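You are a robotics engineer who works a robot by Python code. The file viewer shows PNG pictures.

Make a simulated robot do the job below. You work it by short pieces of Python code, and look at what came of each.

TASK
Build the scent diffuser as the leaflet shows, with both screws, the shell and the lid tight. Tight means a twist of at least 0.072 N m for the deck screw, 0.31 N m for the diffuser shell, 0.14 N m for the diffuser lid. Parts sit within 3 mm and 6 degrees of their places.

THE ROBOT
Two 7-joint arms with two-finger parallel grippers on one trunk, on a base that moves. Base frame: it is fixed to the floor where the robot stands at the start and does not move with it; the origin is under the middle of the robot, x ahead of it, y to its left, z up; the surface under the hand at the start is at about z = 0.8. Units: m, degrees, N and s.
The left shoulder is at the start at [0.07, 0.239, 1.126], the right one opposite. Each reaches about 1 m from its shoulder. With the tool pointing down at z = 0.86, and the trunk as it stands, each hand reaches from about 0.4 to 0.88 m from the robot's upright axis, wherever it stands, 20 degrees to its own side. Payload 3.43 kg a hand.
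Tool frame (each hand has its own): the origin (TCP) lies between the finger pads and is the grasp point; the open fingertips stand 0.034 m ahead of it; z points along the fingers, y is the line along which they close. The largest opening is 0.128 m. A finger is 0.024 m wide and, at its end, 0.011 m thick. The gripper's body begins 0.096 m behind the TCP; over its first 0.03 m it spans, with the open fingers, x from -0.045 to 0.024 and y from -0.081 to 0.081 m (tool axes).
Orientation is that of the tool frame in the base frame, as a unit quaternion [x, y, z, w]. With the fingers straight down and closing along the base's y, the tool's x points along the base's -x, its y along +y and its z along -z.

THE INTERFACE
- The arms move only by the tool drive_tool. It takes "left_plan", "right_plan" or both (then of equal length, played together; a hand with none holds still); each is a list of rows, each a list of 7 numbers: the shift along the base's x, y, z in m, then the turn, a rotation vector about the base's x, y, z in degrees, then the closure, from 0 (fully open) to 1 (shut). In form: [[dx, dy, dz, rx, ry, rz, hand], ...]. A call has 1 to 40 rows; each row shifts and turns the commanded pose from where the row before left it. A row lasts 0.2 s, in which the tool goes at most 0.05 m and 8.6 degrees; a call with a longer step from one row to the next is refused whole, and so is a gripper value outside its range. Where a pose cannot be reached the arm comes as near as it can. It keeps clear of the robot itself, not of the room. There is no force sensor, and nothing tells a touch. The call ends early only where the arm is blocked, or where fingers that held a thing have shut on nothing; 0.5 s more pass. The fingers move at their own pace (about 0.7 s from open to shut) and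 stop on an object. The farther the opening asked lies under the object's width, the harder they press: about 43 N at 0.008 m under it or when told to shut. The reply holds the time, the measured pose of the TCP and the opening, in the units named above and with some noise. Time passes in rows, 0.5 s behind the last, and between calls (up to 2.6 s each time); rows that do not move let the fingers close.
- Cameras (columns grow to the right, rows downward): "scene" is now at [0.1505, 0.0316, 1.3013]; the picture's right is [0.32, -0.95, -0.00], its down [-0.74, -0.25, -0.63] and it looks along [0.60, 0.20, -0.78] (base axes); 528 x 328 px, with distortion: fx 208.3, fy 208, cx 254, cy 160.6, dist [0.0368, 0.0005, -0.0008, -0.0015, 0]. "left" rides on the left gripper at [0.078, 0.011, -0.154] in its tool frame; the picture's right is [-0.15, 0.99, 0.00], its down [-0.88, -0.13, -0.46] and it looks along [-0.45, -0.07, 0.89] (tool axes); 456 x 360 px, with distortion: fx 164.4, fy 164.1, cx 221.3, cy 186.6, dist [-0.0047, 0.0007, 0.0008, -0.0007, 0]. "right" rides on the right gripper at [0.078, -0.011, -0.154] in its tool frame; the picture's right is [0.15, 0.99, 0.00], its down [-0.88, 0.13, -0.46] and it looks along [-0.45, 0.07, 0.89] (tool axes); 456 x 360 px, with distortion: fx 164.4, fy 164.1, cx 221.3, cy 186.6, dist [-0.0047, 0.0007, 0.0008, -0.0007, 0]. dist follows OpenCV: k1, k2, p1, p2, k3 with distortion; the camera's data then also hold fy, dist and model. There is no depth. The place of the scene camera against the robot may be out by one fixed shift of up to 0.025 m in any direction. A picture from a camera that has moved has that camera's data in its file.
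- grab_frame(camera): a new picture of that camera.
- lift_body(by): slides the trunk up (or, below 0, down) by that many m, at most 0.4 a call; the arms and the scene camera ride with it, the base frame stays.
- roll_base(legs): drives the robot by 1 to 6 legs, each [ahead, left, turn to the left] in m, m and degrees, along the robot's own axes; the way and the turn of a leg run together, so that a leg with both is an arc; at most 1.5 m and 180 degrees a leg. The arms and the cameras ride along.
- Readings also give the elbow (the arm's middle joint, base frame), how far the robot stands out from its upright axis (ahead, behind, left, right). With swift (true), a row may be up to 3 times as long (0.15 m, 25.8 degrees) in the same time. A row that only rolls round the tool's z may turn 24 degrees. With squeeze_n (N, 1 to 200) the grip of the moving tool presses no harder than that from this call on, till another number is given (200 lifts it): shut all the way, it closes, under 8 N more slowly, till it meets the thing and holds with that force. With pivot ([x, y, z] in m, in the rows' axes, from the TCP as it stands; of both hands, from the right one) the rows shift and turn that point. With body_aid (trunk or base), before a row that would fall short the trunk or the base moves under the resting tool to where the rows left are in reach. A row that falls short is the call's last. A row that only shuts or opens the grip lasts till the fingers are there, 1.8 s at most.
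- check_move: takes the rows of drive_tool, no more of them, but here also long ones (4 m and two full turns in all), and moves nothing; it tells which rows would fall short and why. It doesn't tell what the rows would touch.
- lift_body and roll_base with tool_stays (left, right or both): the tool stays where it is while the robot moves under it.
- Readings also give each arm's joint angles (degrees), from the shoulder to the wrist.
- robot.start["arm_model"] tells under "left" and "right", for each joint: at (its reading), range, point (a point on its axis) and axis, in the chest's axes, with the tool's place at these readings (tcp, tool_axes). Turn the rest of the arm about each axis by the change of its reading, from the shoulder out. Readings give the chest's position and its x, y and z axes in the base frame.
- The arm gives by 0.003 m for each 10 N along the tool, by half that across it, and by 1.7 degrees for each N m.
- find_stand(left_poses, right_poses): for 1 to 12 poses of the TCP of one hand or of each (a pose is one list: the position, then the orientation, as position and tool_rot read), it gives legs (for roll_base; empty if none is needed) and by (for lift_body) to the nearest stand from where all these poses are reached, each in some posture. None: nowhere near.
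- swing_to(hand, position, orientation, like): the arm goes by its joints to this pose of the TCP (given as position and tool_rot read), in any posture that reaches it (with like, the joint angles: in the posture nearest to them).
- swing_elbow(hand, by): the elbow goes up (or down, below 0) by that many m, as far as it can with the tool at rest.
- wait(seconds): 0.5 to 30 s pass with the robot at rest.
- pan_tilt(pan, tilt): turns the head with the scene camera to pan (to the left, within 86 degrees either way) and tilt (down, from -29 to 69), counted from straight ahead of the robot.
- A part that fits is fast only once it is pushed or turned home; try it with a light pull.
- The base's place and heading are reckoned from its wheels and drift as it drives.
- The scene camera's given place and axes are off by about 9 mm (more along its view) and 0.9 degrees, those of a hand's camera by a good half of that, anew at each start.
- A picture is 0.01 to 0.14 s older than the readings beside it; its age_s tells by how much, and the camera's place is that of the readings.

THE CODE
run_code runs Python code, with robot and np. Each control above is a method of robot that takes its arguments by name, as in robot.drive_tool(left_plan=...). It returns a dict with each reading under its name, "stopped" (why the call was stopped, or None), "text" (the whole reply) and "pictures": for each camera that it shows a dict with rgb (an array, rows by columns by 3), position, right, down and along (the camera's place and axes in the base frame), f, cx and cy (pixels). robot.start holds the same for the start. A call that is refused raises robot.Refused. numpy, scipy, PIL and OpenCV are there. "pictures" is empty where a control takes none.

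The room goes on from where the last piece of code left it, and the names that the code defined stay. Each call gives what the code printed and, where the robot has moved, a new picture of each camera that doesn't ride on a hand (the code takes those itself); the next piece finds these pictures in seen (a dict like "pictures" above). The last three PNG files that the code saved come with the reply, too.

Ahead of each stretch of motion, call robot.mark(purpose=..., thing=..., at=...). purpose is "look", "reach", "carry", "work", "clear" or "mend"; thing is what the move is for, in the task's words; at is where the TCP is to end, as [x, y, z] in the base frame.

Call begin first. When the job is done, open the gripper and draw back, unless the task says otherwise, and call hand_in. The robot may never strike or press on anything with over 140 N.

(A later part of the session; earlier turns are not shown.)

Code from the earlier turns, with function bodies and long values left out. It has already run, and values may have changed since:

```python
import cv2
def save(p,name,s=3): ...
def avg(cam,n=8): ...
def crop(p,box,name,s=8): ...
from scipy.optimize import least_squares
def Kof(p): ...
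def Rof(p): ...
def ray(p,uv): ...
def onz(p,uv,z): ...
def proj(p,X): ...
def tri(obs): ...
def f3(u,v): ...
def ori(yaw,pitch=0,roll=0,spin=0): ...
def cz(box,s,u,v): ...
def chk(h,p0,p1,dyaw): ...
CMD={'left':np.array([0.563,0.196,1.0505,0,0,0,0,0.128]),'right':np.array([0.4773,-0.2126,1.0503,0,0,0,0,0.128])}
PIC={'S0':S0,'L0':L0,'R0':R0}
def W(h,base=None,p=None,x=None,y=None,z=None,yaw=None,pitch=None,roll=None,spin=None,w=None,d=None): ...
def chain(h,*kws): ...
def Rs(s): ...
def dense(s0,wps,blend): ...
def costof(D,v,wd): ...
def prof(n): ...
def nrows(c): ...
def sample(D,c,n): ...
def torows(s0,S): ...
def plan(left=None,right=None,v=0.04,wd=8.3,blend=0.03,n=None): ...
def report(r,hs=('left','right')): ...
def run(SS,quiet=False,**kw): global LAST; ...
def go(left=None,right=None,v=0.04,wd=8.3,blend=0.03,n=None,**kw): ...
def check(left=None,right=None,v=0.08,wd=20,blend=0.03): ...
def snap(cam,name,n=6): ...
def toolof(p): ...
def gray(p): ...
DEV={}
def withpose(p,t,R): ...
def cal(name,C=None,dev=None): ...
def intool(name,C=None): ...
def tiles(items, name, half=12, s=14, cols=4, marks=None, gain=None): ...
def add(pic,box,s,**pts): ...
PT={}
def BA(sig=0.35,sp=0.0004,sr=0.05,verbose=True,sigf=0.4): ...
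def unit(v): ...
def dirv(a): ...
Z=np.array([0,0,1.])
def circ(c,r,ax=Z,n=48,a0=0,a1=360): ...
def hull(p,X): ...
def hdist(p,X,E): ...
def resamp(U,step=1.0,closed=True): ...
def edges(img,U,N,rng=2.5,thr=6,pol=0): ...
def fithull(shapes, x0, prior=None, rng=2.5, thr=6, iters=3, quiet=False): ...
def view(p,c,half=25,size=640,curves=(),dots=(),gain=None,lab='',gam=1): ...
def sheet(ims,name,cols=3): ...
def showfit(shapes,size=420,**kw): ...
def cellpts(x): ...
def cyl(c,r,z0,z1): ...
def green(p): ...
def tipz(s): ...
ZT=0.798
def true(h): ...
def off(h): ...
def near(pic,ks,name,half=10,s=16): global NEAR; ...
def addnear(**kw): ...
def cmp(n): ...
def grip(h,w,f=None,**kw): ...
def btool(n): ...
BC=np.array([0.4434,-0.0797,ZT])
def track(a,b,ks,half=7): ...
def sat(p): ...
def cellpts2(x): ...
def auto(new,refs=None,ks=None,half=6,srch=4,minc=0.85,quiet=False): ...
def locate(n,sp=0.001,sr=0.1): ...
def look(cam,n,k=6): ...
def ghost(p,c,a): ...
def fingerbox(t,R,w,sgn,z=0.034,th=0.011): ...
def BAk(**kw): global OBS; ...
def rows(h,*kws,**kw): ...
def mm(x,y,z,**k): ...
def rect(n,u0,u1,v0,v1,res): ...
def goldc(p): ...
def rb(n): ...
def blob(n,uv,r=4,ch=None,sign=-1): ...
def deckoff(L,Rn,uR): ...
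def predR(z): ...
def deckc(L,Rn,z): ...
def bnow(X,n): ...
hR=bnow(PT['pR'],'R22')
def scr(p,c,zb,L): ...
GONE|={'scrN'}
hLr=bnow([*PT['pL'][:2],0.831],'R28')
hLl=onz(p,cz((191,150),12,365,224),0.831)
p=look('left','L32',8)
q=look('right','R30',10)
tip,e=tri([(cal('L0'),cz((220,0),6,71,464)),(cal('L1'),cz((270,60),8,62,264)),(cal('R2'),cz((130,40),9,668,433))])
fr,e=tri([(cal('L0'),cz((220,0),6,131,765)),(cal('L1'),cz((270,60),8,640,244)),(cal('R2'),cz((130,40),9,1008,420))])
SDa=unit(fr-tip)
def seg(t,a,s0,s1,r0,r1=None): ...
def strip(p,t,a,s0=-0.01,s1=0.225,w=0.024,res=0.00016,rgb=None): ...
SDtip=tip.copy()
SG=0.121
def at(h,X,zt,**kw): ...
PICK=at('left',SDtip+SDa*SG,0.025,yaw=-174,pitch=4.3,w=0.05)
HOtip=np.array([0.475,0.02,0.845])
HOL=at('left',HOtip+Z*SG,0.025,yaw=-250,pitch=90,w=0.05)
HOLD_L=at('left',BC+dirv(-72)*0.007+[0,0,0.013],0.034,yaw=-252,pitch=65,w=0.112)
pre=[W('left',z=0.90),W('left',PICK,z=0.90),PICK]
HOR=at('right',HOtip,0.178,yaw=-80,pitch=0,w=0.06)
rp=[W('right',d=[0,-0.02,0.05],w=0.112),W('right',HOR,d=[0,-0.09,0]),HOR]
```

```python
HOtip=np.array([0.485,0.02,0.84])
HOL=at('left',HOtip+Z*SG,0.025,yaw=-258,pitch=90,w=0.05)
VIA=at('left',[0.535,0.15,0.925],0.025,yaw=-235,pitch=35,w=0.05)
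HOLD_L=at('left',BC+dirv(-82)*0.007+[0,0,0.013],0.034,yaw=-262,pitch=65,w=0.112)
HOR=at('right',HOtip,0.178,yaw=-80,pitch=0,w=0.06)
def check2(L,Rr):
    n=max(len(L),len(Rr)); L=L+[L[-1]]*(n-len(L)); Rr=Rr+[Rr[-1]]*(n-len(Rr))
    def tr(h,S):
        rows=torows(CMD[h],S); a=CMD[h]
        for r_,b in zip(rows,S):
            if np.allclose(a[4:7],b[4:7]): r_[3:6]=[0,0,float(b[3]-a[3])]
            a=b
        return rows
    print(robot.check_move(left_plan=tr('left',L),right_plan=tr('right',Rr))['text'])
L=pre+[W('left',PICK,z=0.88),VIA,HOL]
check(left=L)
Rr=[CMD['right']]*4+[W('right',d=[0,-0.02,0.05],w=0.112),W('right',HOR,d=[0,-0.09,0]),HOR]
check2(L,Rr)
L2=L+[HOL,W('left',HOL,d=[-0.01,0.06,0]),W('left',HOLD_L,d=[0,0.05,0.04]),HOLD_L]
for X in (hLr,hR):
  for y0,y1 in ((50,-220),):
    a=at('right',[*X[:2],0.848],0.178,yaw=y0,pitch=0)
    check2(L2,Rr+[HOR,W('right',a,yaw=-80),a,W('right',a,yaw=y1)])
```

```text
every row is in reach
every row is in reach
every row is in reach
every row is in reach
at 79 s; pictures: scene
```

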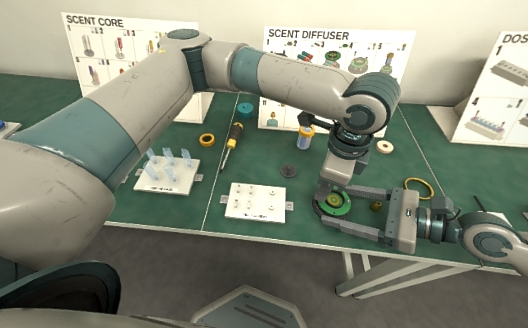

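```python
robot.mark(purpose='reach',thing='screwdriver',at=PICK[:3].tolist())
r=go(left=[W('left',z=0.905,w=0.016),W('left',PICK,d=[0.0015,0,0],z=0.905),W('left',PICK,d=[0.0015,0,0.03])],v=0.04,blend=0.02,squeeze_n=200)
p=look('left','L33'); q=look('right','R31',12)
sheet([strip(p,SDtip,SDa)],'a.png'); sheet([view(p,(221,150),(120,90),720),view(q,(221,170),(48,36),720,gain=(0,200))],'b.png')
t,R=btool('L33'); print((SDtip+SDa*SG-t)@R)
```

```text
left t 82.2 pos [0.5565, 0.2489, 0.8668] err mm [-2.   1.8 -0.6] deg [-0.11 -0.07  0.19] w 0.0493 j [84.6, 49.5, -86.3, 116.2, 82.3, -89.6, -107.3]
L33 tool [0.5551 0.2477 0.8681] vs cmd mm [-3.4  0.6  0.7] [-0.15 -0.14  0.29]
no landmarks
R31 tool [ 0.4382 -0.1023  0.8256] vs cmd mm [-4.3 -0.6  2.1] [ 0.16 -0.07 -0.22]
R31 n 12 med err 0.29 []
R31 BA-cmd [-3.3 -1.4  1.3] cam-cmd [-4.3 -0.6  2.1] read-cmd [-2.2 -1.1  1.4]
   tcp [ 0.4392 -0.1031  0.8249] rot err [ 0.07 -0.02 -0.22]
[-0.0006  0.0007  0.0557]
at 82 s; pictures: scene, a.png, b.png
```

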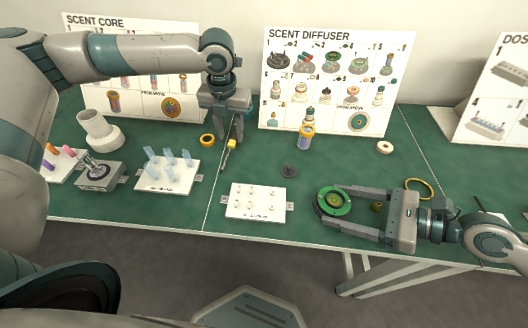

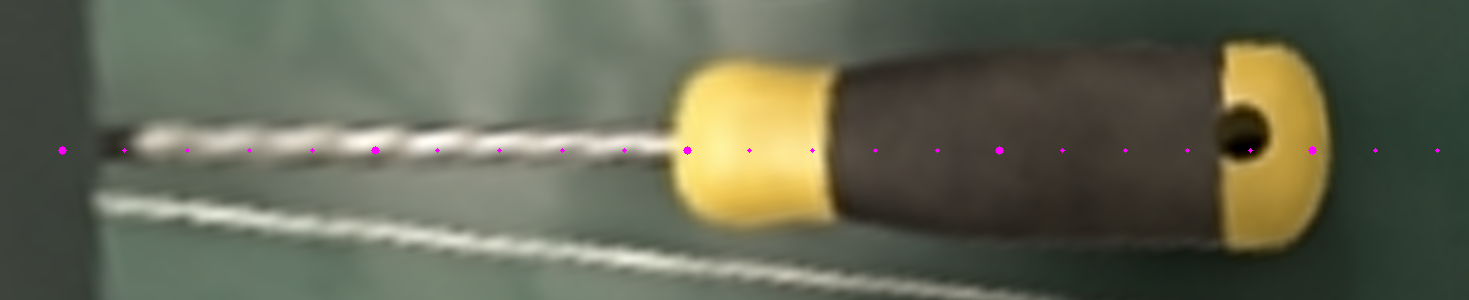

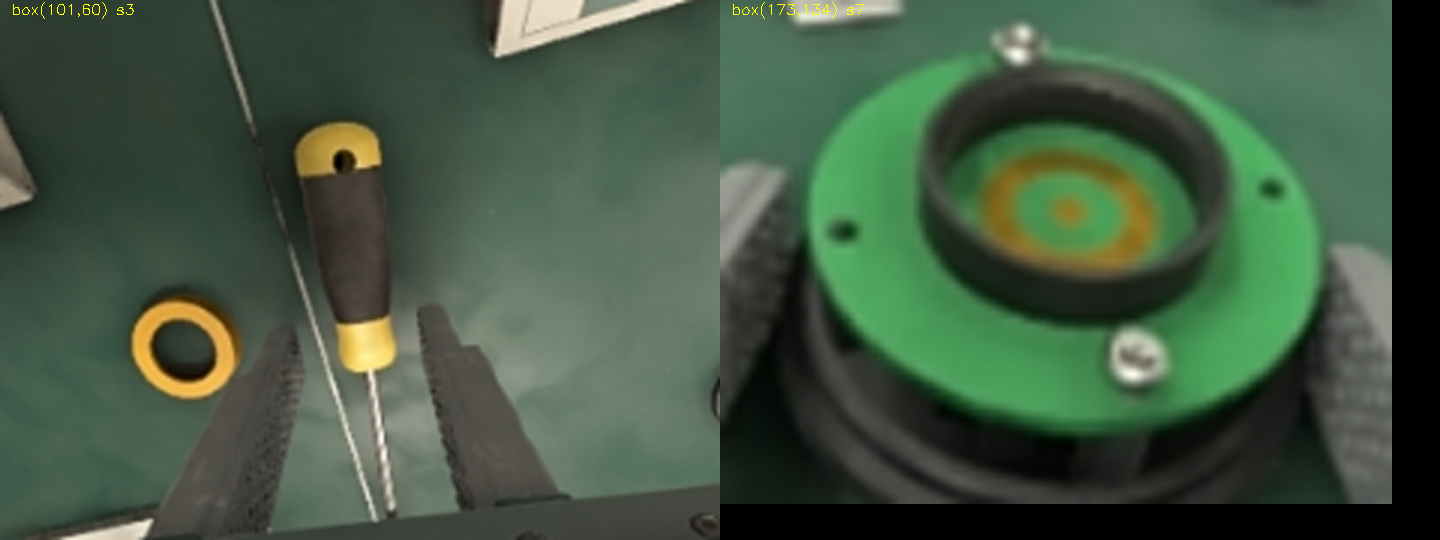

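```python
S=plan(left=[dict(d=[0.0005,-0.0005,-0.030],w=0.042)],v=0.015)['left']; S=np.vstack([S,W('left',S[-1],w=0)])
r=run({'left':S},squeeze_n=200)
snap('left','L34'); PICKCMD=CMD['left'].copy()
assert 0.02<r['left_width']<0.034
o=np.array([0.0015,0,0])
Lw=[W('left',z=0.88),W('left',VIA,d=o,w=0),W('left',HOL,d=o,w=0)]
Rw=[W('right',d=[0,-0.001,0.002],w=0.11),W('right',d=[0,-0.02,0.05],w=0.11),W('right',HOR,d=[0.012,-0.06,0],w=0.06)]
SS=plan(left=Lw,right=Rw,v=0.03)
tips=np.array([s[:3]+Rs(s).apply([-0.124,0,0.025]) for s in SS['left']]); print(tips[::2])
SS={'left':np.vstack([CMD['left'],SS['left']]),'right':np.vstack([W('right',w=0.11),SS['right']])}
assert tips[4:,2].min()>0.825
robot.mark(purpose='carry',thing='screwdriver',at=HOL[:3].tolist())
r=run(SS)
p=look('left','L35'); q=look('right','R32'); snap('scene','S6')
sheet([view(p,(228,130),(228,130),912),view(q,(228,130),(228,130),912)],'a.png',1); save(PIC['S6'],'b.png',2)
```

```text
left t 83.7 pos [0.558, 0.2475, 0.8361] err mm [-1.   0.9 -1.3] deg [-0.12  0.05  0.19] w 0.0271 j [81.8, 49.1, -87.4, 115.5, 79.3, -87.5, -107.3]
L34 tool [0.5581 0.2467 0.8393] vs cmd mm [-0.9  0.1  1.9] [-0.2   0.05  0.07]
[[0.4379 0.2339 0.8145]
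 [0.436  0.2398 0.8442]
 [0.4395 0.2472 0.8467]
 [0.45   0.2491 0.8483]
 [0.4651 0.2425 0.8503]
 [0.4797 0.2167 0.8464]
 [0.4881 0.1685 0.8359]
 [0.4917 0.1117 0.8304]
 [0.4899 0.051  0.8328]
 [0.4865 0.02   0.837 ]]
left t 89.3 pos [0.48, 0.0461, 0.96] err mm [-1.3  1.6 -1. ] deg [-0.18  0.04 -0.  ] w 0.0271 j [72.4, 57.6, -99.0, 129.5, 53.4, 12.4, -166.7]
right t 89.3 pos [0.4941, -0.04, 1.0193] err mm [-2.9 -0.   1.3] deg [ 0.01 -0.16 -0.02] w 0.0611 j [106.4, 23.1, -88.8, 113.2, -73.4, 90.9, -9.5]
L35 tool [0.4776 0.0453 0.9603] vs cmd mm [-3.7  0.8 -0.7] [-0.11  0.1  -0.06]
L35 n 1 med err 0.55 []
L35 BA-cmd [-2.9  1.9 -1.9] cam-cmd [-3.7  0.8 -0.7] read-cmd [-1.3  1.6 -1. ]
   tcp [0.4784 0.0464 0.9591] rot err [-0.    0.12  0.03]
R32 tool [ 0.4946 -0.0405  1.0196] vs cmd mm [-2.4 -0.5  1.6] [-0.04 -0.13 -0.04]
R32 n 4 med err 0.25 [('lfR', np.float64(3.1))]
R32 BA-cmd [-3.4  0.1  1.3] cam-cmd [-2.4 -0.5  1.6] read-cmd [-2.9 -0.   1.3]
   tcp [ 0.4936 -0.0399  1.0193] rot err [ 0.   -0.09 -0.14]
at 89 s; pictures: scene, a.png, b.png
```

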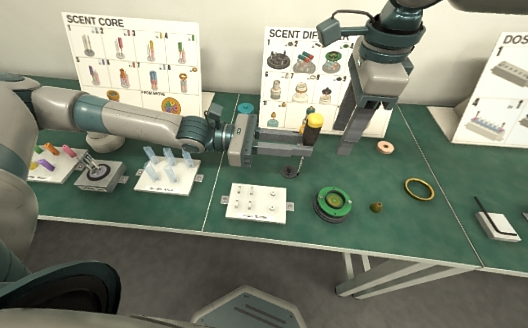

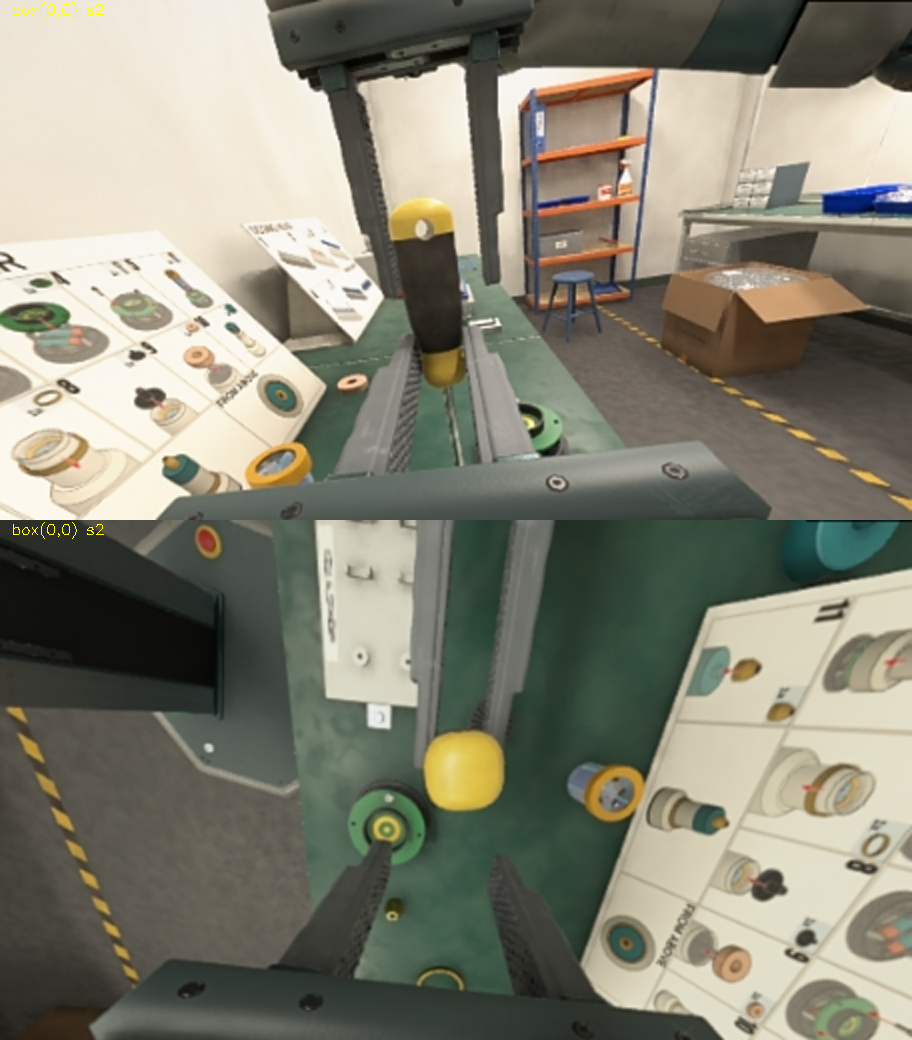

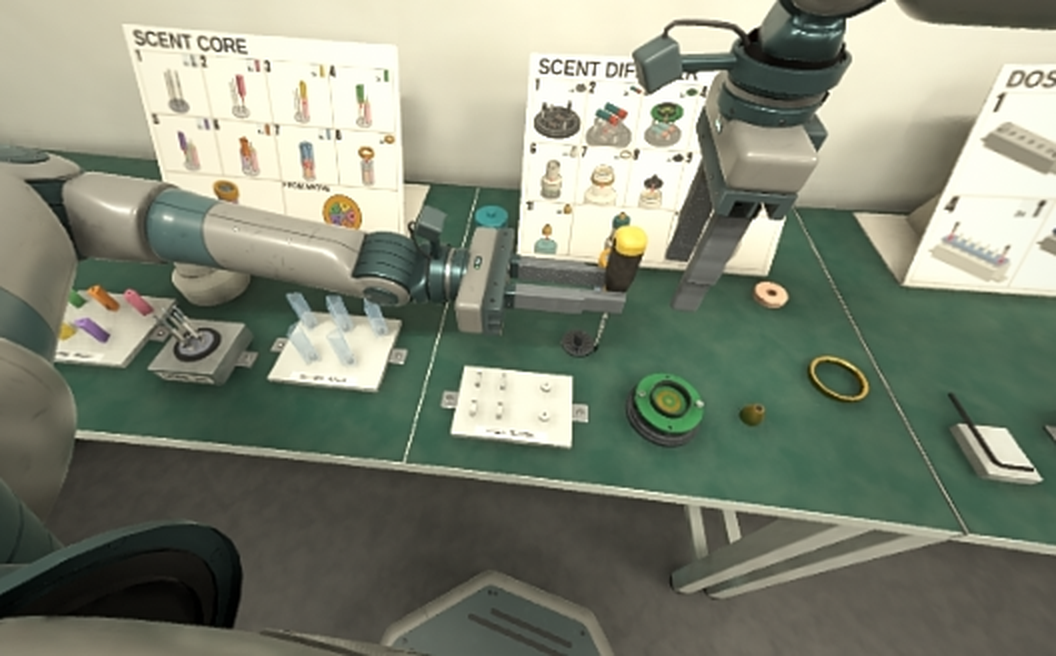

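```python
auto('S6',ks=[k for k in PT if k not in GONE]); locate('S6')
t,R=btool('L35'); a0=R[:,0]; tp=t+R@[-0.1235,0,0.025]; print(tp,a0)
sheet([strip(cal(n),tp,a0) for n in ('L35','S6')]+[strip(cal('L34'),btool('L34')[0]+btool('L34')[1]@[-0.1235,0,0.025],btool('L34')[1][:,0])],'a.png',1)
def yel(p):
    a=p['rgb'].astype(float); return a[...,0]-a[...,2]
q=cal('R32')
def sq(c,a,r,u,n=32,e=2.8):
    u=unit(u-a*(u@a)); v=np.cross(a,u); th=np.linspace(0,2*np.pi,n,endpoint=False); k=(np.abs(np.cos(th))**e+np.abs(np.sin(th))**e)**(-1/e)
    return c+r*(np.outer(k*np.cos(th),u)+np.outer(k*np.sin(th),v))
sh=[dict(p=q,f=lambda x:sq(np.array([x[0],x[1],tp[2]+0.191]),Z,x[2],dirv(x[3])),img=yel(q),pol=-1,rng=5)]
x=fithull(sh,[*tp[:2],0.016,12],[.01,.01,.005,20]); sheet(showfit(sh,500),'b.png')
```

```text
S6 {'c1': 1.0, 'c2': 0.99, 'c4': 1.0, 'noz': 0.94, 'tR1': 0.97, 'tR2': 0.98, 'tL1': 0.94, 'tL2': 0.98, 's4': 0.99, 's1': 1.0, 'pad': 0.97, 'ring': 0.98, 'lfL': 0.93, 'lfR': 0.99}
S6 n 14 med err 0.32 []
[0.4833 0.0219 0.8356] [0.0021 0.     1.    ]
fit [ 0.4851  0.0185  0.016  20.3249] mad px [0.37] [131]
at 89 s; pictures: a.png, b.png
```

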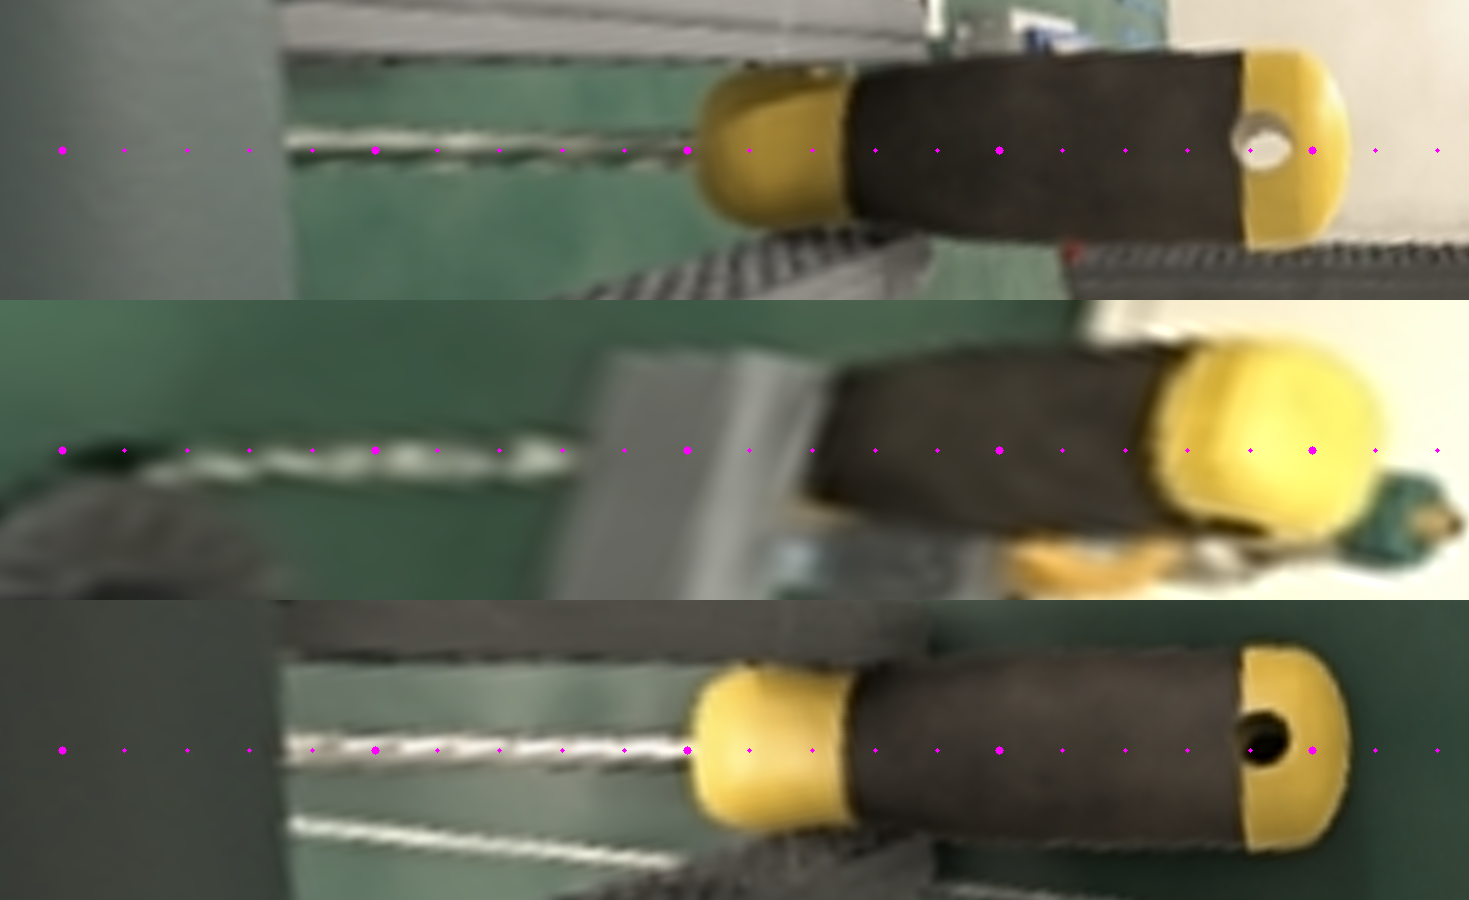

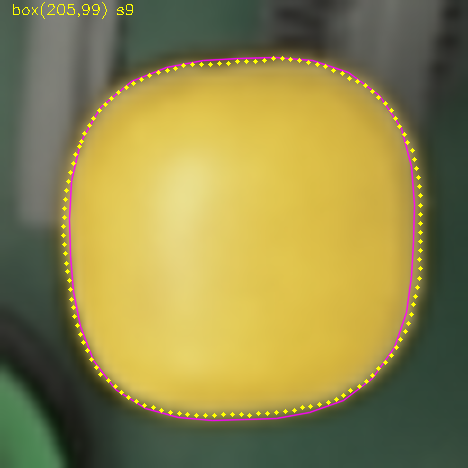

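```python
tR,RR=btool('R32'); oR=tR-CMD['right'][:3]
G=W('right',p=np.array([0.4848,0.0190,1.0145])-oR,yaw=-71,pitch=1.12,roll=0.28,w=0.05)
robot.mark(purpose='reach',thing='screwdriver',at=[0.485,0.019,1.0145])
r=go(right=[G],v=0.02)
p=look('left','L36'); q=look('right','R33'); snap('scene','S7'); DEV['S7']=DEV['S6']
t,R=btool('R33'); tpR=t+R@[0,0,0.179]
sheet([strip(cal(n),tpR,-R[:,2],w=0.035) for n in ('L36','S7','R33')],'a.png',1)
sheet([view(q,(221,170),70,700)],'b.png')
```

```text
right t 90.6 pos [0.4862, 0.0201, 1.0136] err mm [-2.   1.2  0.4] deg [-0.22  0.22 -0.03] w 0.0502 j [105.0, 15.6, -87.6, 109.6, -74.2, 90.2, -14.4]
L36 tool [0.4776 0.0453 0.9602] vs cmd mm [-3.7  0.9 -0.8] [-0.12  0.11 -0.06]
L36 n 1 med err 0.54 []
L36 BA-cmd [-3.  2. -2.] cam-cmd [-3.7  0.9 -0.8] read-cmd [-1.3  1.8 -1.1]
   tcp [0.4783 0.0465 0.959 ] rot err [-0.01  0.12  0.03]
R33 tool [0.4863 0.019  1.0138] vs cmd mm [-2.   0.1  0.6] [-0.32  0.17 -0.17]
R33 n 5 med err 0.33 [('c2', np.float64(1.4))]
R33 BA-cmd [-3.1  0.6  0.4] cam-cmd [-2.   0.1  0.6] read-cmd [-2.   1.2  0.4]
   tcp [0.4851 0.0194 1.0136] rot err [-0.28  0.29 -0.21]
at 91 s; pictures: scene, a.png, b.png
```

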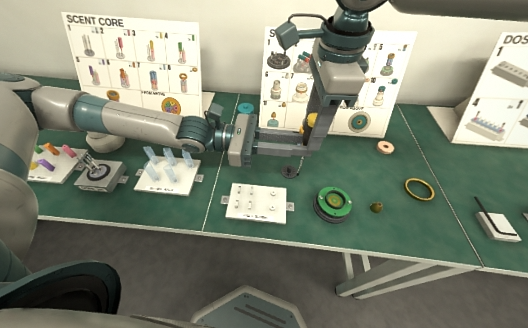

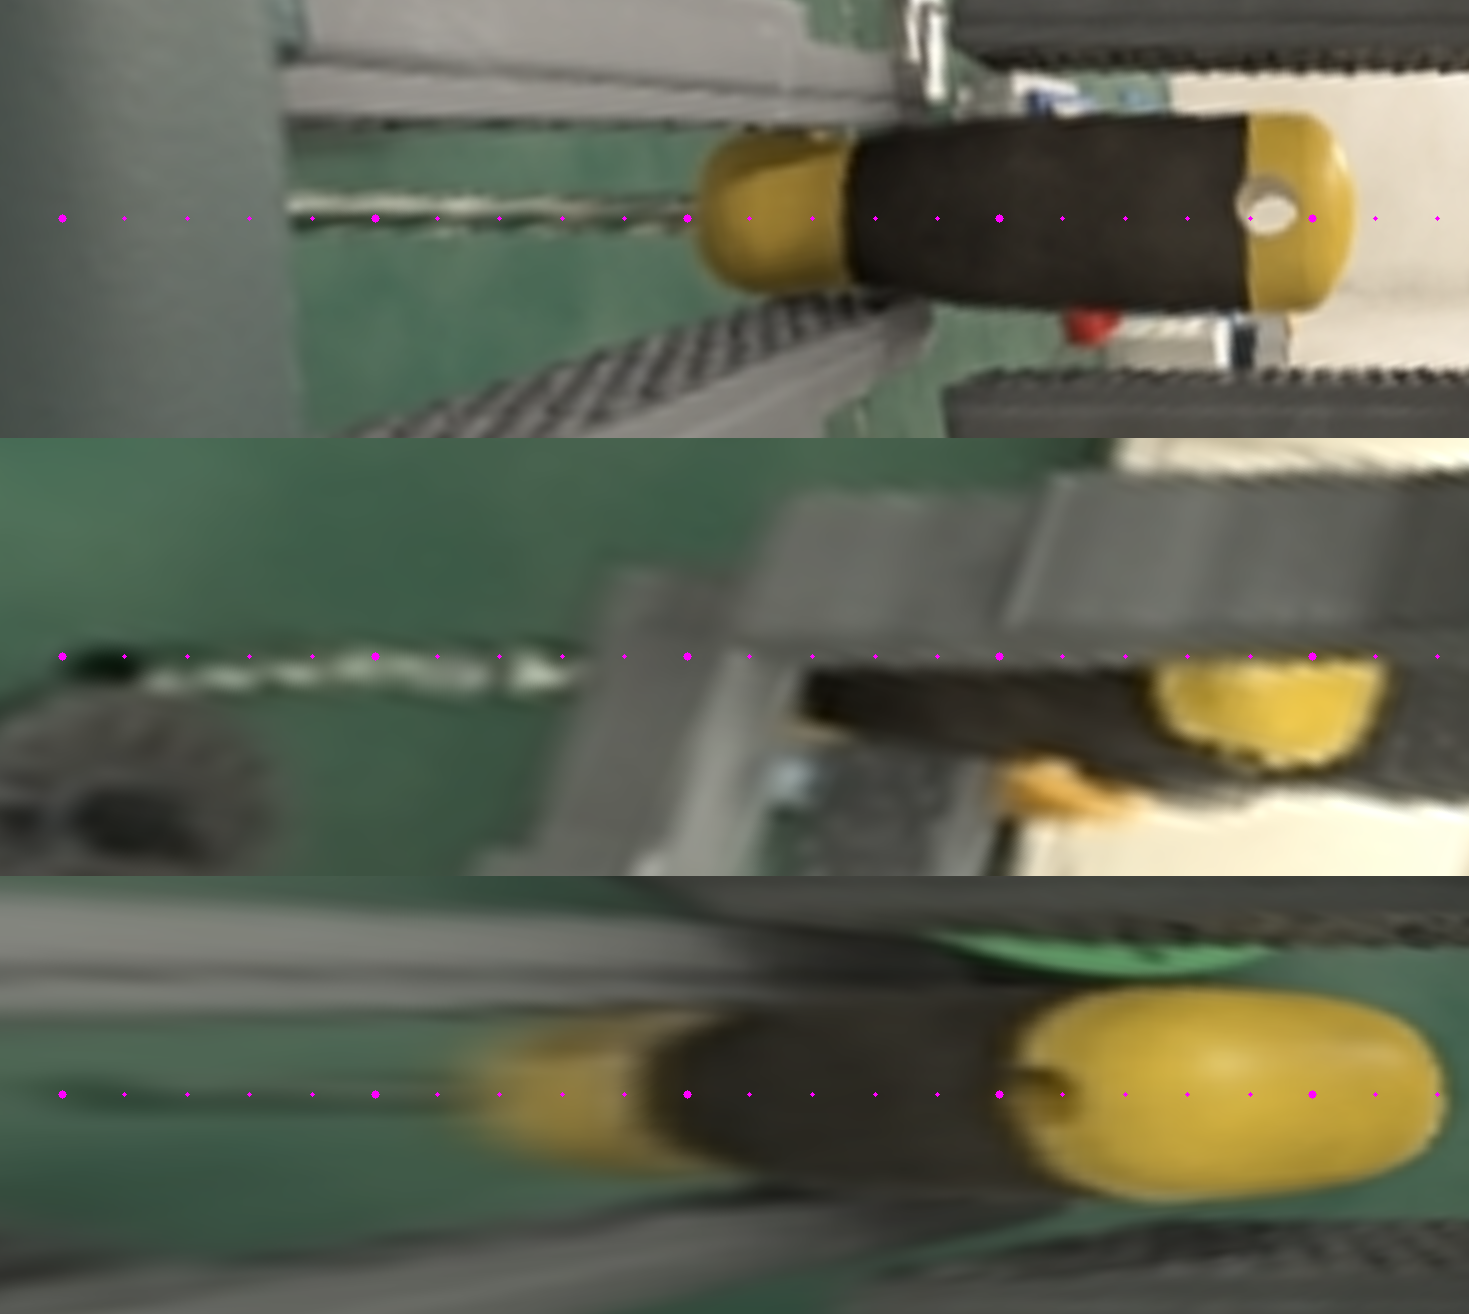

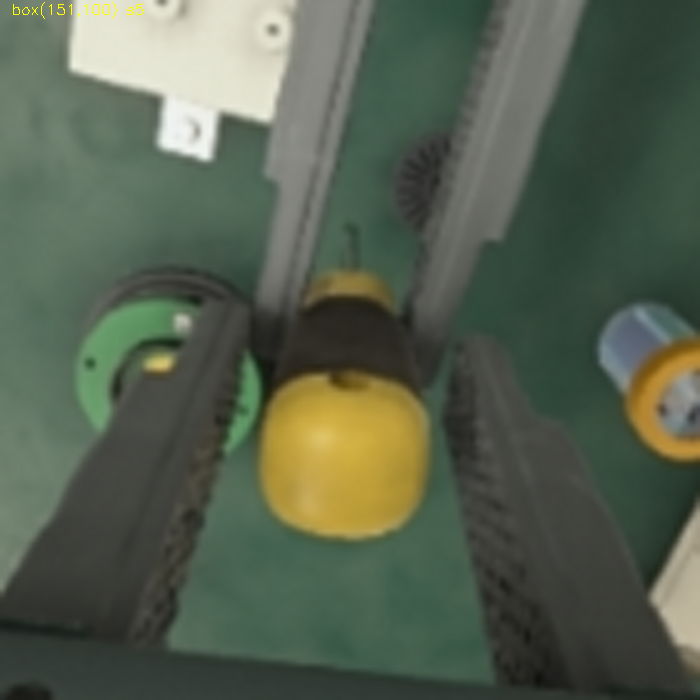

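```python
def cap(c,a,u,r=0.0162):
    return np.vstack([sq(c+a*ds,a,r*k,u) for ds,k in ((0,1),(0.007,1),(0.011,0.86),(0.0145,0.55))])
def handle_in_tool(n,zt=-0.0105):
    pt=intool(n); sh=[dict(p=pt,f=lambda x:cap(np.array([x[0],x[1],zt]),-Z,dirv(x[3]),x[2]),img=yel(pt),pol=-1,rng=4)]
    x=fithull(sh,[0,0,0.0162,0],[.01,.01,.002,20]); return x,sh
x,sh=handle_in_tool('R33')
pt=intool('R33'); print(onz(pt,(220.7,145.1),0.177))
auto('S7',ks=[k for k in PT if k not in GONE],quiet=True); locate('S7')
sheet([strip(cal('S7'),tpR,-R[:,2],w=0.02)],'a.png',1)
sheet(showfit(sh,500)+[view(pt,(221,150),12,500,gain=(30,130),curves=[hull(pt,seg(np.array([0,0,0.179]),-Z,0.003,0.1,0.00275))[0]])],'b.png')
```

```text
fit [-0.0002 -0.0005  0.0157 -4.4455] mad px [0.1] [110]
[-0.0006 -0.0001  0.177 ]
S7 n 14 med err 0.31 []
at 91 s; pictures: a.png, b.png
```

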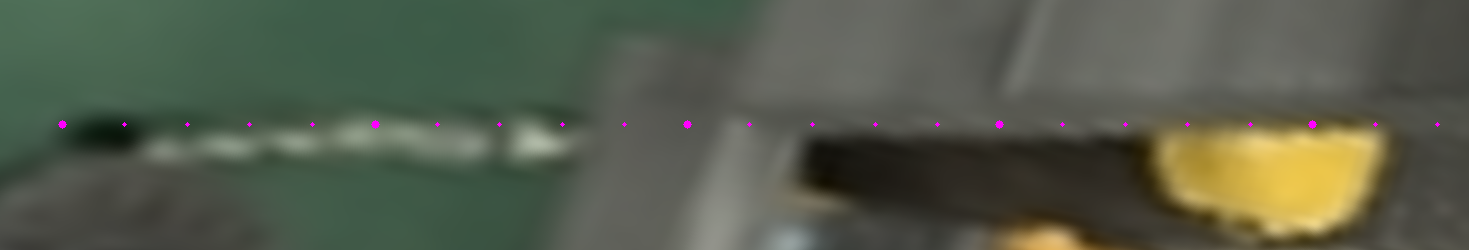

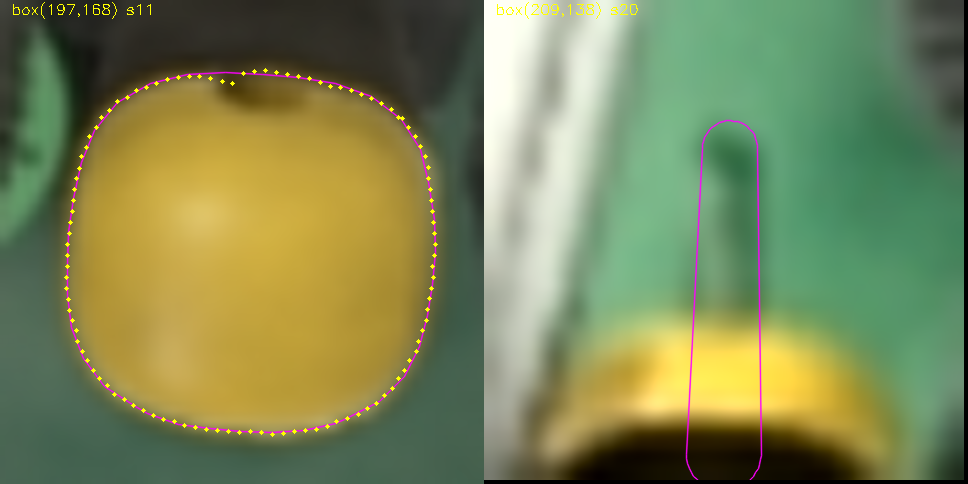

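```python
r=grip('right',0,200); assert 0.026<r['right_width']<0.036
HO_R=CMD['right'].copy(); HO_L=CMD['left'].copy()
r=grip('left',0.07)
snap('right','R34'); x,sh=handle_in_tool('R34')
HOLD_L=at('left',BC+dirv(-80)*0.007+[0,-0.0005,0.0131],0.034,yaw=-260,pitch=65,w=0.112)
Lw=[W('left',d=[-0.004,-0.008,-0.025],w=0.112,pitch=86),W('left',HOLD_L,d=[0.002,0.003,0.016])]
Rw=[W('right',p=[hLr[0]+0.0025,hLr[1],0.856+0.179],yaw=50,pitch=0,roll=0)]
SS=plan(left=Lw,right=Rw)
for a,b in list(zip(SS['left'],SS['right']))[::3]: print(Rs(a).inv().apply(np.array([b[0],b[1],max(a[2],b[2]-0.179)])-a[:3]),b[2]-0.179)
if 'every row' in check(left=Lw,right=Rw):
    robot.mark(purpose='carry',thing='screwdriver',at=[hLr[0],hLr[1],1.02])
    r=run(SS)
    p=look('left','L37'); q=look('right','R35')
    sheet([view(p,(221,160),60,720),view(q,(221,160),40,720)],'a.png'); save(p,'b.png',2)
    print(r['text'])
```

```text
right t 91.6 pos [0.486, 0.02, 1.0133] err mm [-2.2  1.1  0.1] deg [ 0.04  0.18 -0.03] w 0.0312 j [104.9, 15.7, -87.5, 109.7, -74.3, 90.1, -14.5]
left t 92.5 pos [0.4793, 0.0453, 0.9613] err mm [-2.   0.8  0.3] deg [-0.24  0.09  0.29] w 0.0701 j [72.1, 57.6, -98.7, 129.6, 53.5, 12.2, -166.9]
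R34 tool [0.4862 0.0192 1.0148] vs cmd mm [-2.   0.3  1.6] [-0.27 -0.15 -0.08]
fit [-0.0004  0.      0.0156 -4.2639] mad px [0.2] [109]
[ 0.0003 -0.0008  0.0267] 0.8347694831671504
[0.0023 0.0019 0.0253] 0.838785995777503
[0.0031 0.0013 0.0174] 0.8430894391988999
[0.0024 0.0004 0.009 ] 0.847392921109515
[ 0.0003 -0.0004  0.001 ] 0.8516964413757941
[ 0.0081 -0.001  -0.0108] 0.8555696424593693
every row is in reach
left t 97.1 pos [0.4398, -0.0521, 0.8418] err mm [-1.7  0.9  0.3] deg [0.17 0.01 0.11] w 0.1113 j [66.6, 40.6, -96.8, 131.3, 32.0, -24.2, -147.0]
right t 97.1 pos [0.4384, -0.045, 1.0361] err mm [-2.8  0.6  1.1] deg [-0.1   0.21 -0.05] w 0.0312 j [101.3, 22.8, -77.3, 121.5, -72.2, 98.8, -128.8]
L37 tool [ 0.4395 -0.0512  0.8422] vs cmd mm [-2.   1.8  0.7] [ 0.05 -0.03  0.16]
L37 n 2 med err 0.36 []
L37 BA-cmd [-1.9  2.9 -0.5] cam-cmd [-2.   1.8  0.7] read-cmd [-1.7  0.9  0.3]
   tcp [ 0.4396 -0.0501  0.841 ] rot err [0.12 0.01 0.22]
R35 tool [ 0.4398 -0.0432  1.0359] vs cmd mm [-1.4  2.4  0.9] [ 0.03 -0.01  0.  ]
R35 n 6 med err 0.26 [('ring', np.float64(4.6))]
R35 BA-cmd [-3.5  1.   1.4] cam-cmd [-1.4  2.4  0.9] read-cmd [-2.8  0.6  1.1]
   tcp [ 0.4377 -0.0446  1.0364] rot err [-0.09 -0.01  0.02]
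t: 97.1
left_position: [0.4398, -0.0521, 0.8418]
left_tool_rot: [0.647, -0.542, 0.411, 0.344]
left_width: 0.1113
left_joint angles: [66.6, 40.6, -96.8, 131.3, 32.0, -24.2, -147.0]
left_elbow: [0.3851, 0.4953, 0.9834]
right_position: [0.4384, -0.045, 1.0361]
right_tool_rot: [-0.422, 0.906, 0.0, -0.002]
right_width: 0.0312
right_joint angles: [101.3, 22.8, -77.3, 121.5, -72.2, 98.8, -128.8]
right_elbow: [0.47, -0.3765, 1.2108]
left joints allow a turn about the tool's z of: [130.0, -360.0]
right joints allow a turn about the tool's z of: [350.0, -40.0]
trunk travel left (down, up): [-0.606, 0.334]
robot x, y, heading: [0.0009, -0.0019, 0.1]
stands out: [0.545, 0.299, 0.567, 0.446]
chest position: [0.004, 0.0009, 1.1247]
chest axes: [[1.0, 0.0, -0.0039], [0.0, 1.0, -0.0005], [0.0039, 0.0005, 1.0]]
head pan, tilt: [18.5, 50.8]
at 97 s; pictures: scene, a.png, b.png
```

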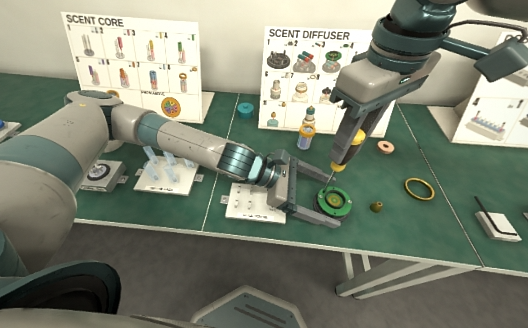

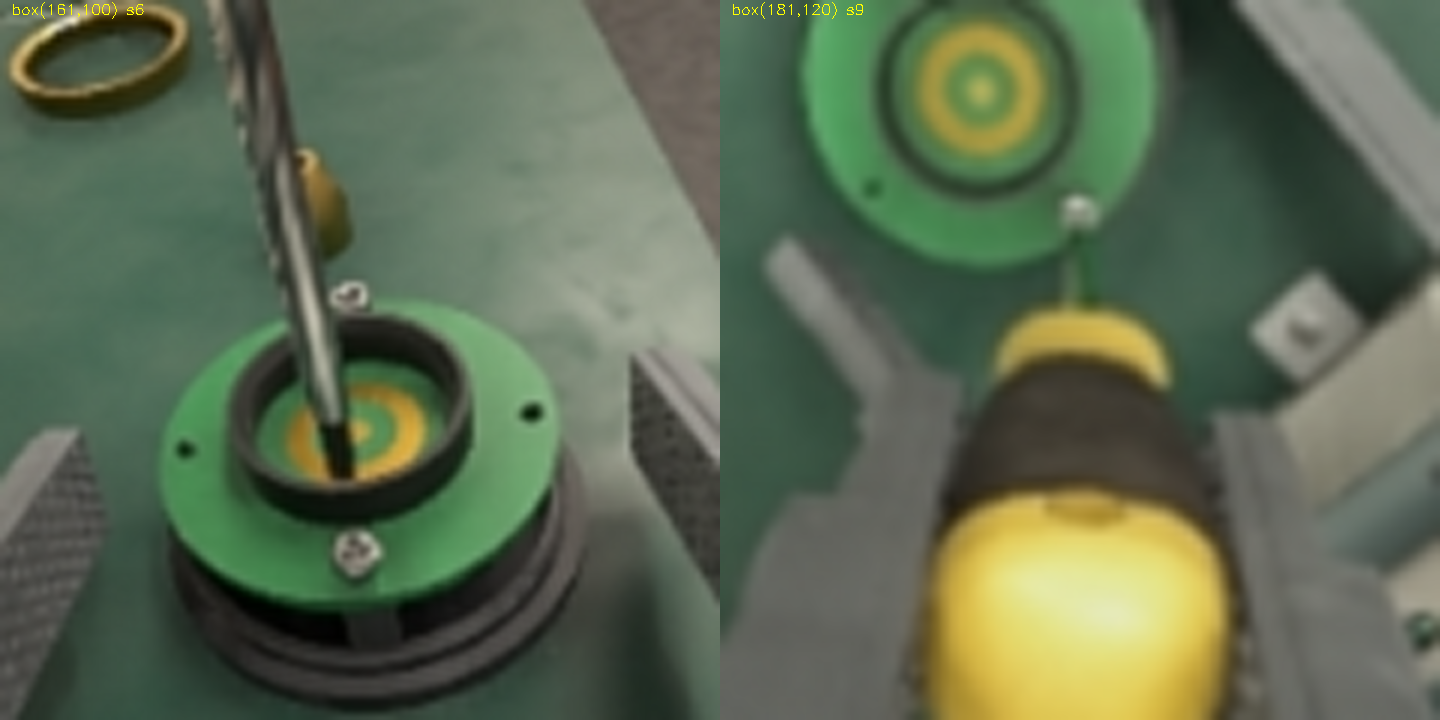

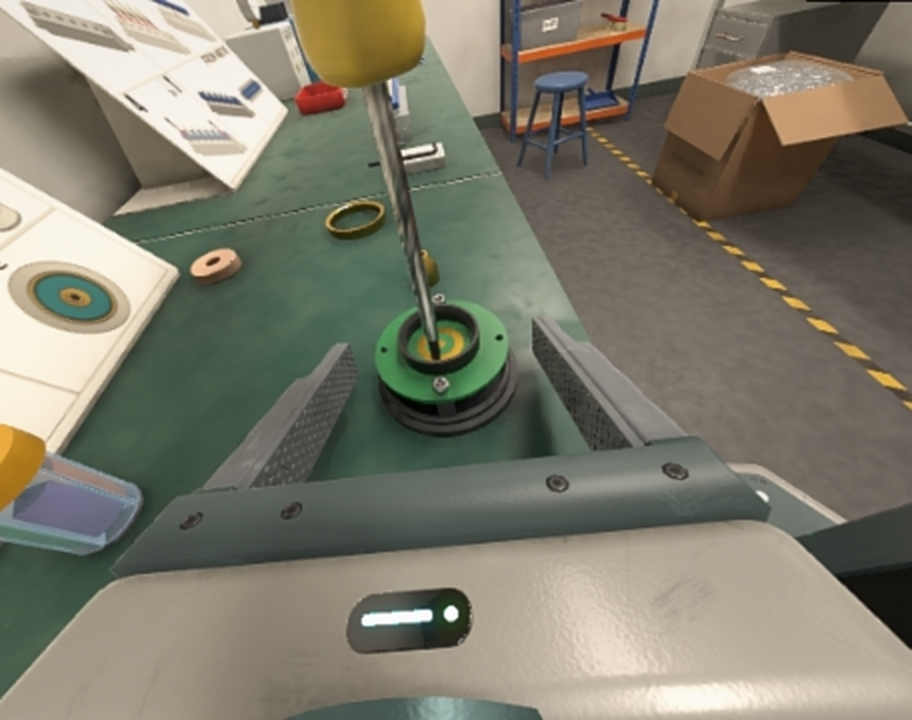

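```python
pF_=onz(p,blob('L37',cz((161,100),6,185,450),3),0.8315); pN_=onz(p,blob('L37',cz((161,100),6,532,412),3),0.8315); cl=(pF_+pN_)/2; print(pF_,pN_,cl,np.linalg.norm(pF_-pN_))
cr=onz(q,blob('R35',cz((101,120),9,980,91),2.5,ch=goldc(q),sign=1),0.831); print(cr)
t,R=btool('L37'); goal=at('left',np.array([*cl[:2],ZT])+dirv(-80)*0.007+[0,0,0.0131],0.034,yaw=-260,pitch=65)[:3]; d=goal-t; print(d)
assert np.abs(d[:2]).max()<0.008
robot.mark(purpose='reach',thing='diffuser base',at=goal.tolist())
S=plan(left=[dict(d=d,w=0.104)],v=0.008)['left']; S=np.vstack([S,S[-1],W('left',S[-1],w=0)])
r=run({'left':S},squeeze_n=25)
p=look('left','L38',10); q=look('right','R36'); snap('scene','S8')
sheet([view(p,(221,170),48,768),view(q,(221,150),24,720)],'a.png')
near('L38',['pad','ring','noz','lfR'],'b.png')
```

```text
[ 0.4796 -0.0746  0.8315] [ 0.4101 -0.0847  0.8315] [ 0.4448 -0.0796  0.8315] 0.07020966886100233
[ 0.4445 -0.0786  0.831 ]
[ 0.0011 -0.0061 -0.0155]
left t 98.8 pos [0.4413, -0.059, 0.8265] err mm [-1.3  0.1  0.5] deg [ 0.06  0.02 -0.  ] w 0.0919 j [64.9, 39.6, -97.1, 129.5, 30.6, -23.5, -147.3]
L38 tool [ 0.4398 -0.0582  0.8266] vs cmd mm [-2.8  0.9  0.7] [0.15 0.02 0.14]
L38 n 2 med err 0.39 []
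L38 BA-cmd [-2.2  2.4  0.2] cam-cmd [-2.8  0.9  0.7] read-cmd [-1.3  0.1  0.5]
   tcp [ 0.4404 -0.0567  0.8262] rot err [0.2  0.02 0.25]
R36 tool [ 0.4398 -0.0433  1.0359] vs cmd mm [-1.4  2.3  0.9] [ 0.03 -0.01 -0.01]
R36 n 6 med err 0.31 [('ring', np.float64(4.4))]
R36 BA-cmd [-3.8  0.9  1.5] cam-cmd [-1.4  2.3  0.9] read-cmd [-2.7  0.5  1.1]
   tcp [ 0.4374 -0.0447  1.0365] rot err [-0.1  -0.01  0.01]
at 99 s; pictures: scene, a.png, b.png
```

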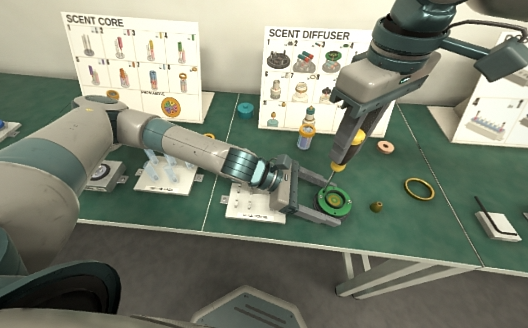

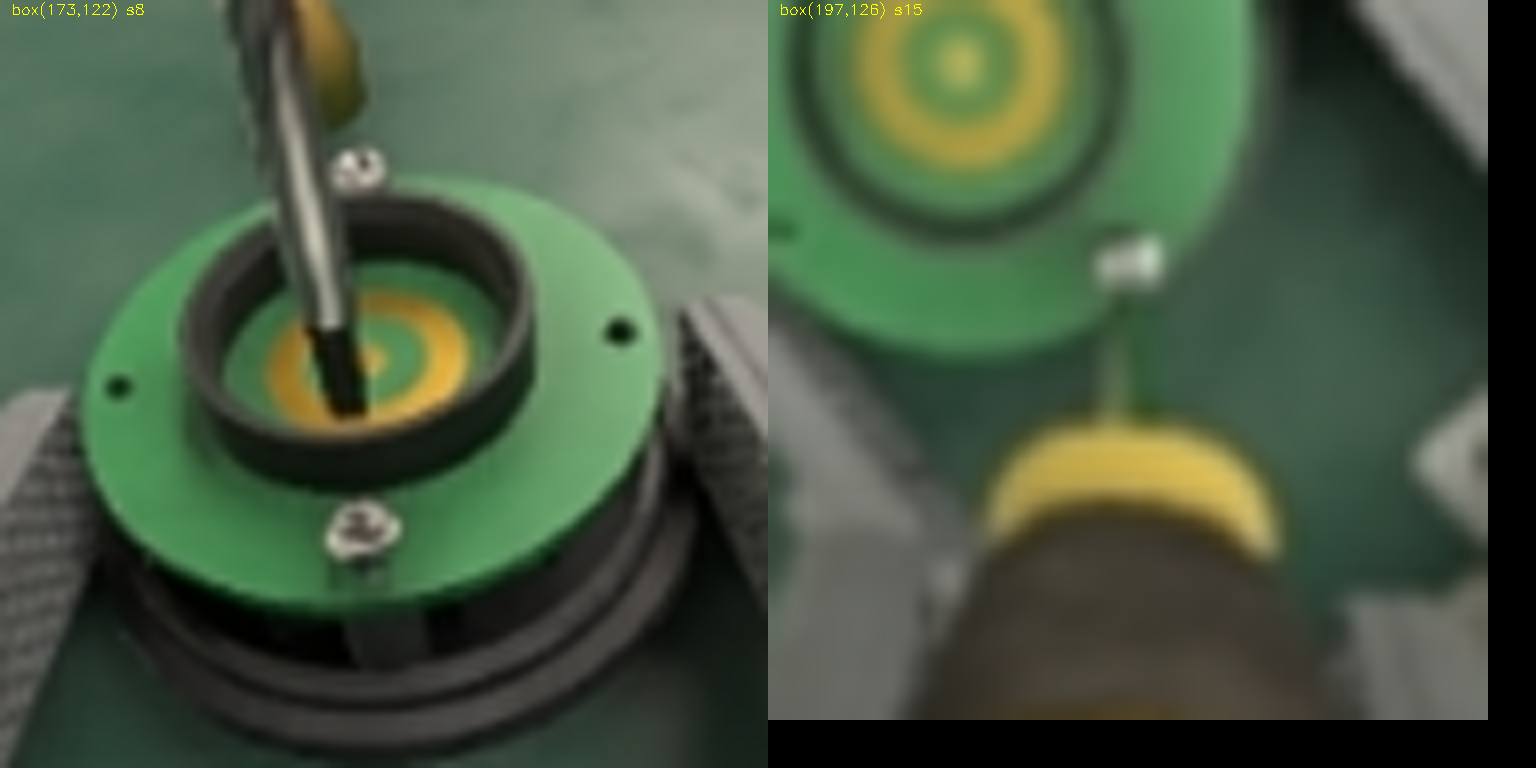

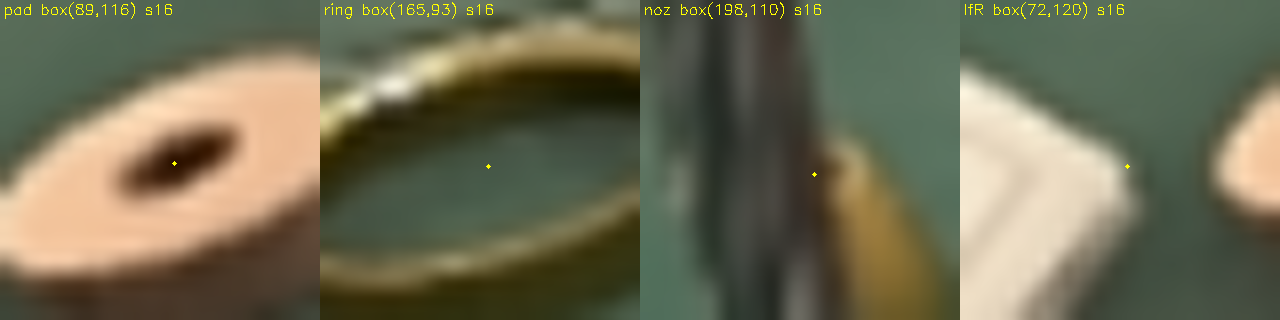

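```python
def lb(n):
    q=dict(cal('L38')); q['rgb']=PIC[n]['rgb']; return q
p=lb('L38'); b=(173,122)
pF_=onz(p,blob('L38',cz(b,8,119,387),3),0.8315); pN_=onz(p,blob('L38',cz(b,8,620,332),3),0.8315); CL=(pF_+pN_)/2; ex=unit(pF_-pN_); ey=np.cross(Z,ex)
SL=CL+ey*0.0343; SR=CL-ey*0.0343; print(CL,SL,SR,np.linalg.norm(pF_-pN_))
def zon(p,uv,X):
    f=lambda z:proj(p,[X[0],X[1],z[0]])[0]-uv; o=least_squares(f,[0.84]); return o.x[0],o.fun
print('headL',zon(p,cz(b,8,363,528),SL),'headR',zon(p,cz(b,8,358,167),SR),'band',zon(p,cz(b,8,329,322),SL))
def drv(p,X,z): return [hull(p,np.vstack([cyl(X,0.00275,z+0.004,z+0.015),[[X[0],X[1],z]]]))[0],hull(p,cyl(X,0.00275,z+0.015,z+0.1))[0]]
sheet([view(p,(212,160),(26,40),520,curves=drv(p,SL,0.8575)+[proj(p,circ([*SL[:2],0.831],0.0025))]),view(p,(205,100),(40,66),480,curves=drv(p,SL,0.8575)),view(p,(218,188),10,400)],'a.png')
```

```text
[ 0.4446 -0.0801  0.8315] [ 0.4397 -0.0462  0.8315] [ 0.4496 -0.1141  0.8315] 0.07034119616756486
headL (np.float64(0.837871690340305), array([-0.3024,  0.0753])) headR (np.float64(0.8381021594382007), array([-0.2523,  0.0471])) band (np.float64(0.8713766850418027), array([-2.3424,  0.584 ]))
at 99 s; pictures: a.png
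```

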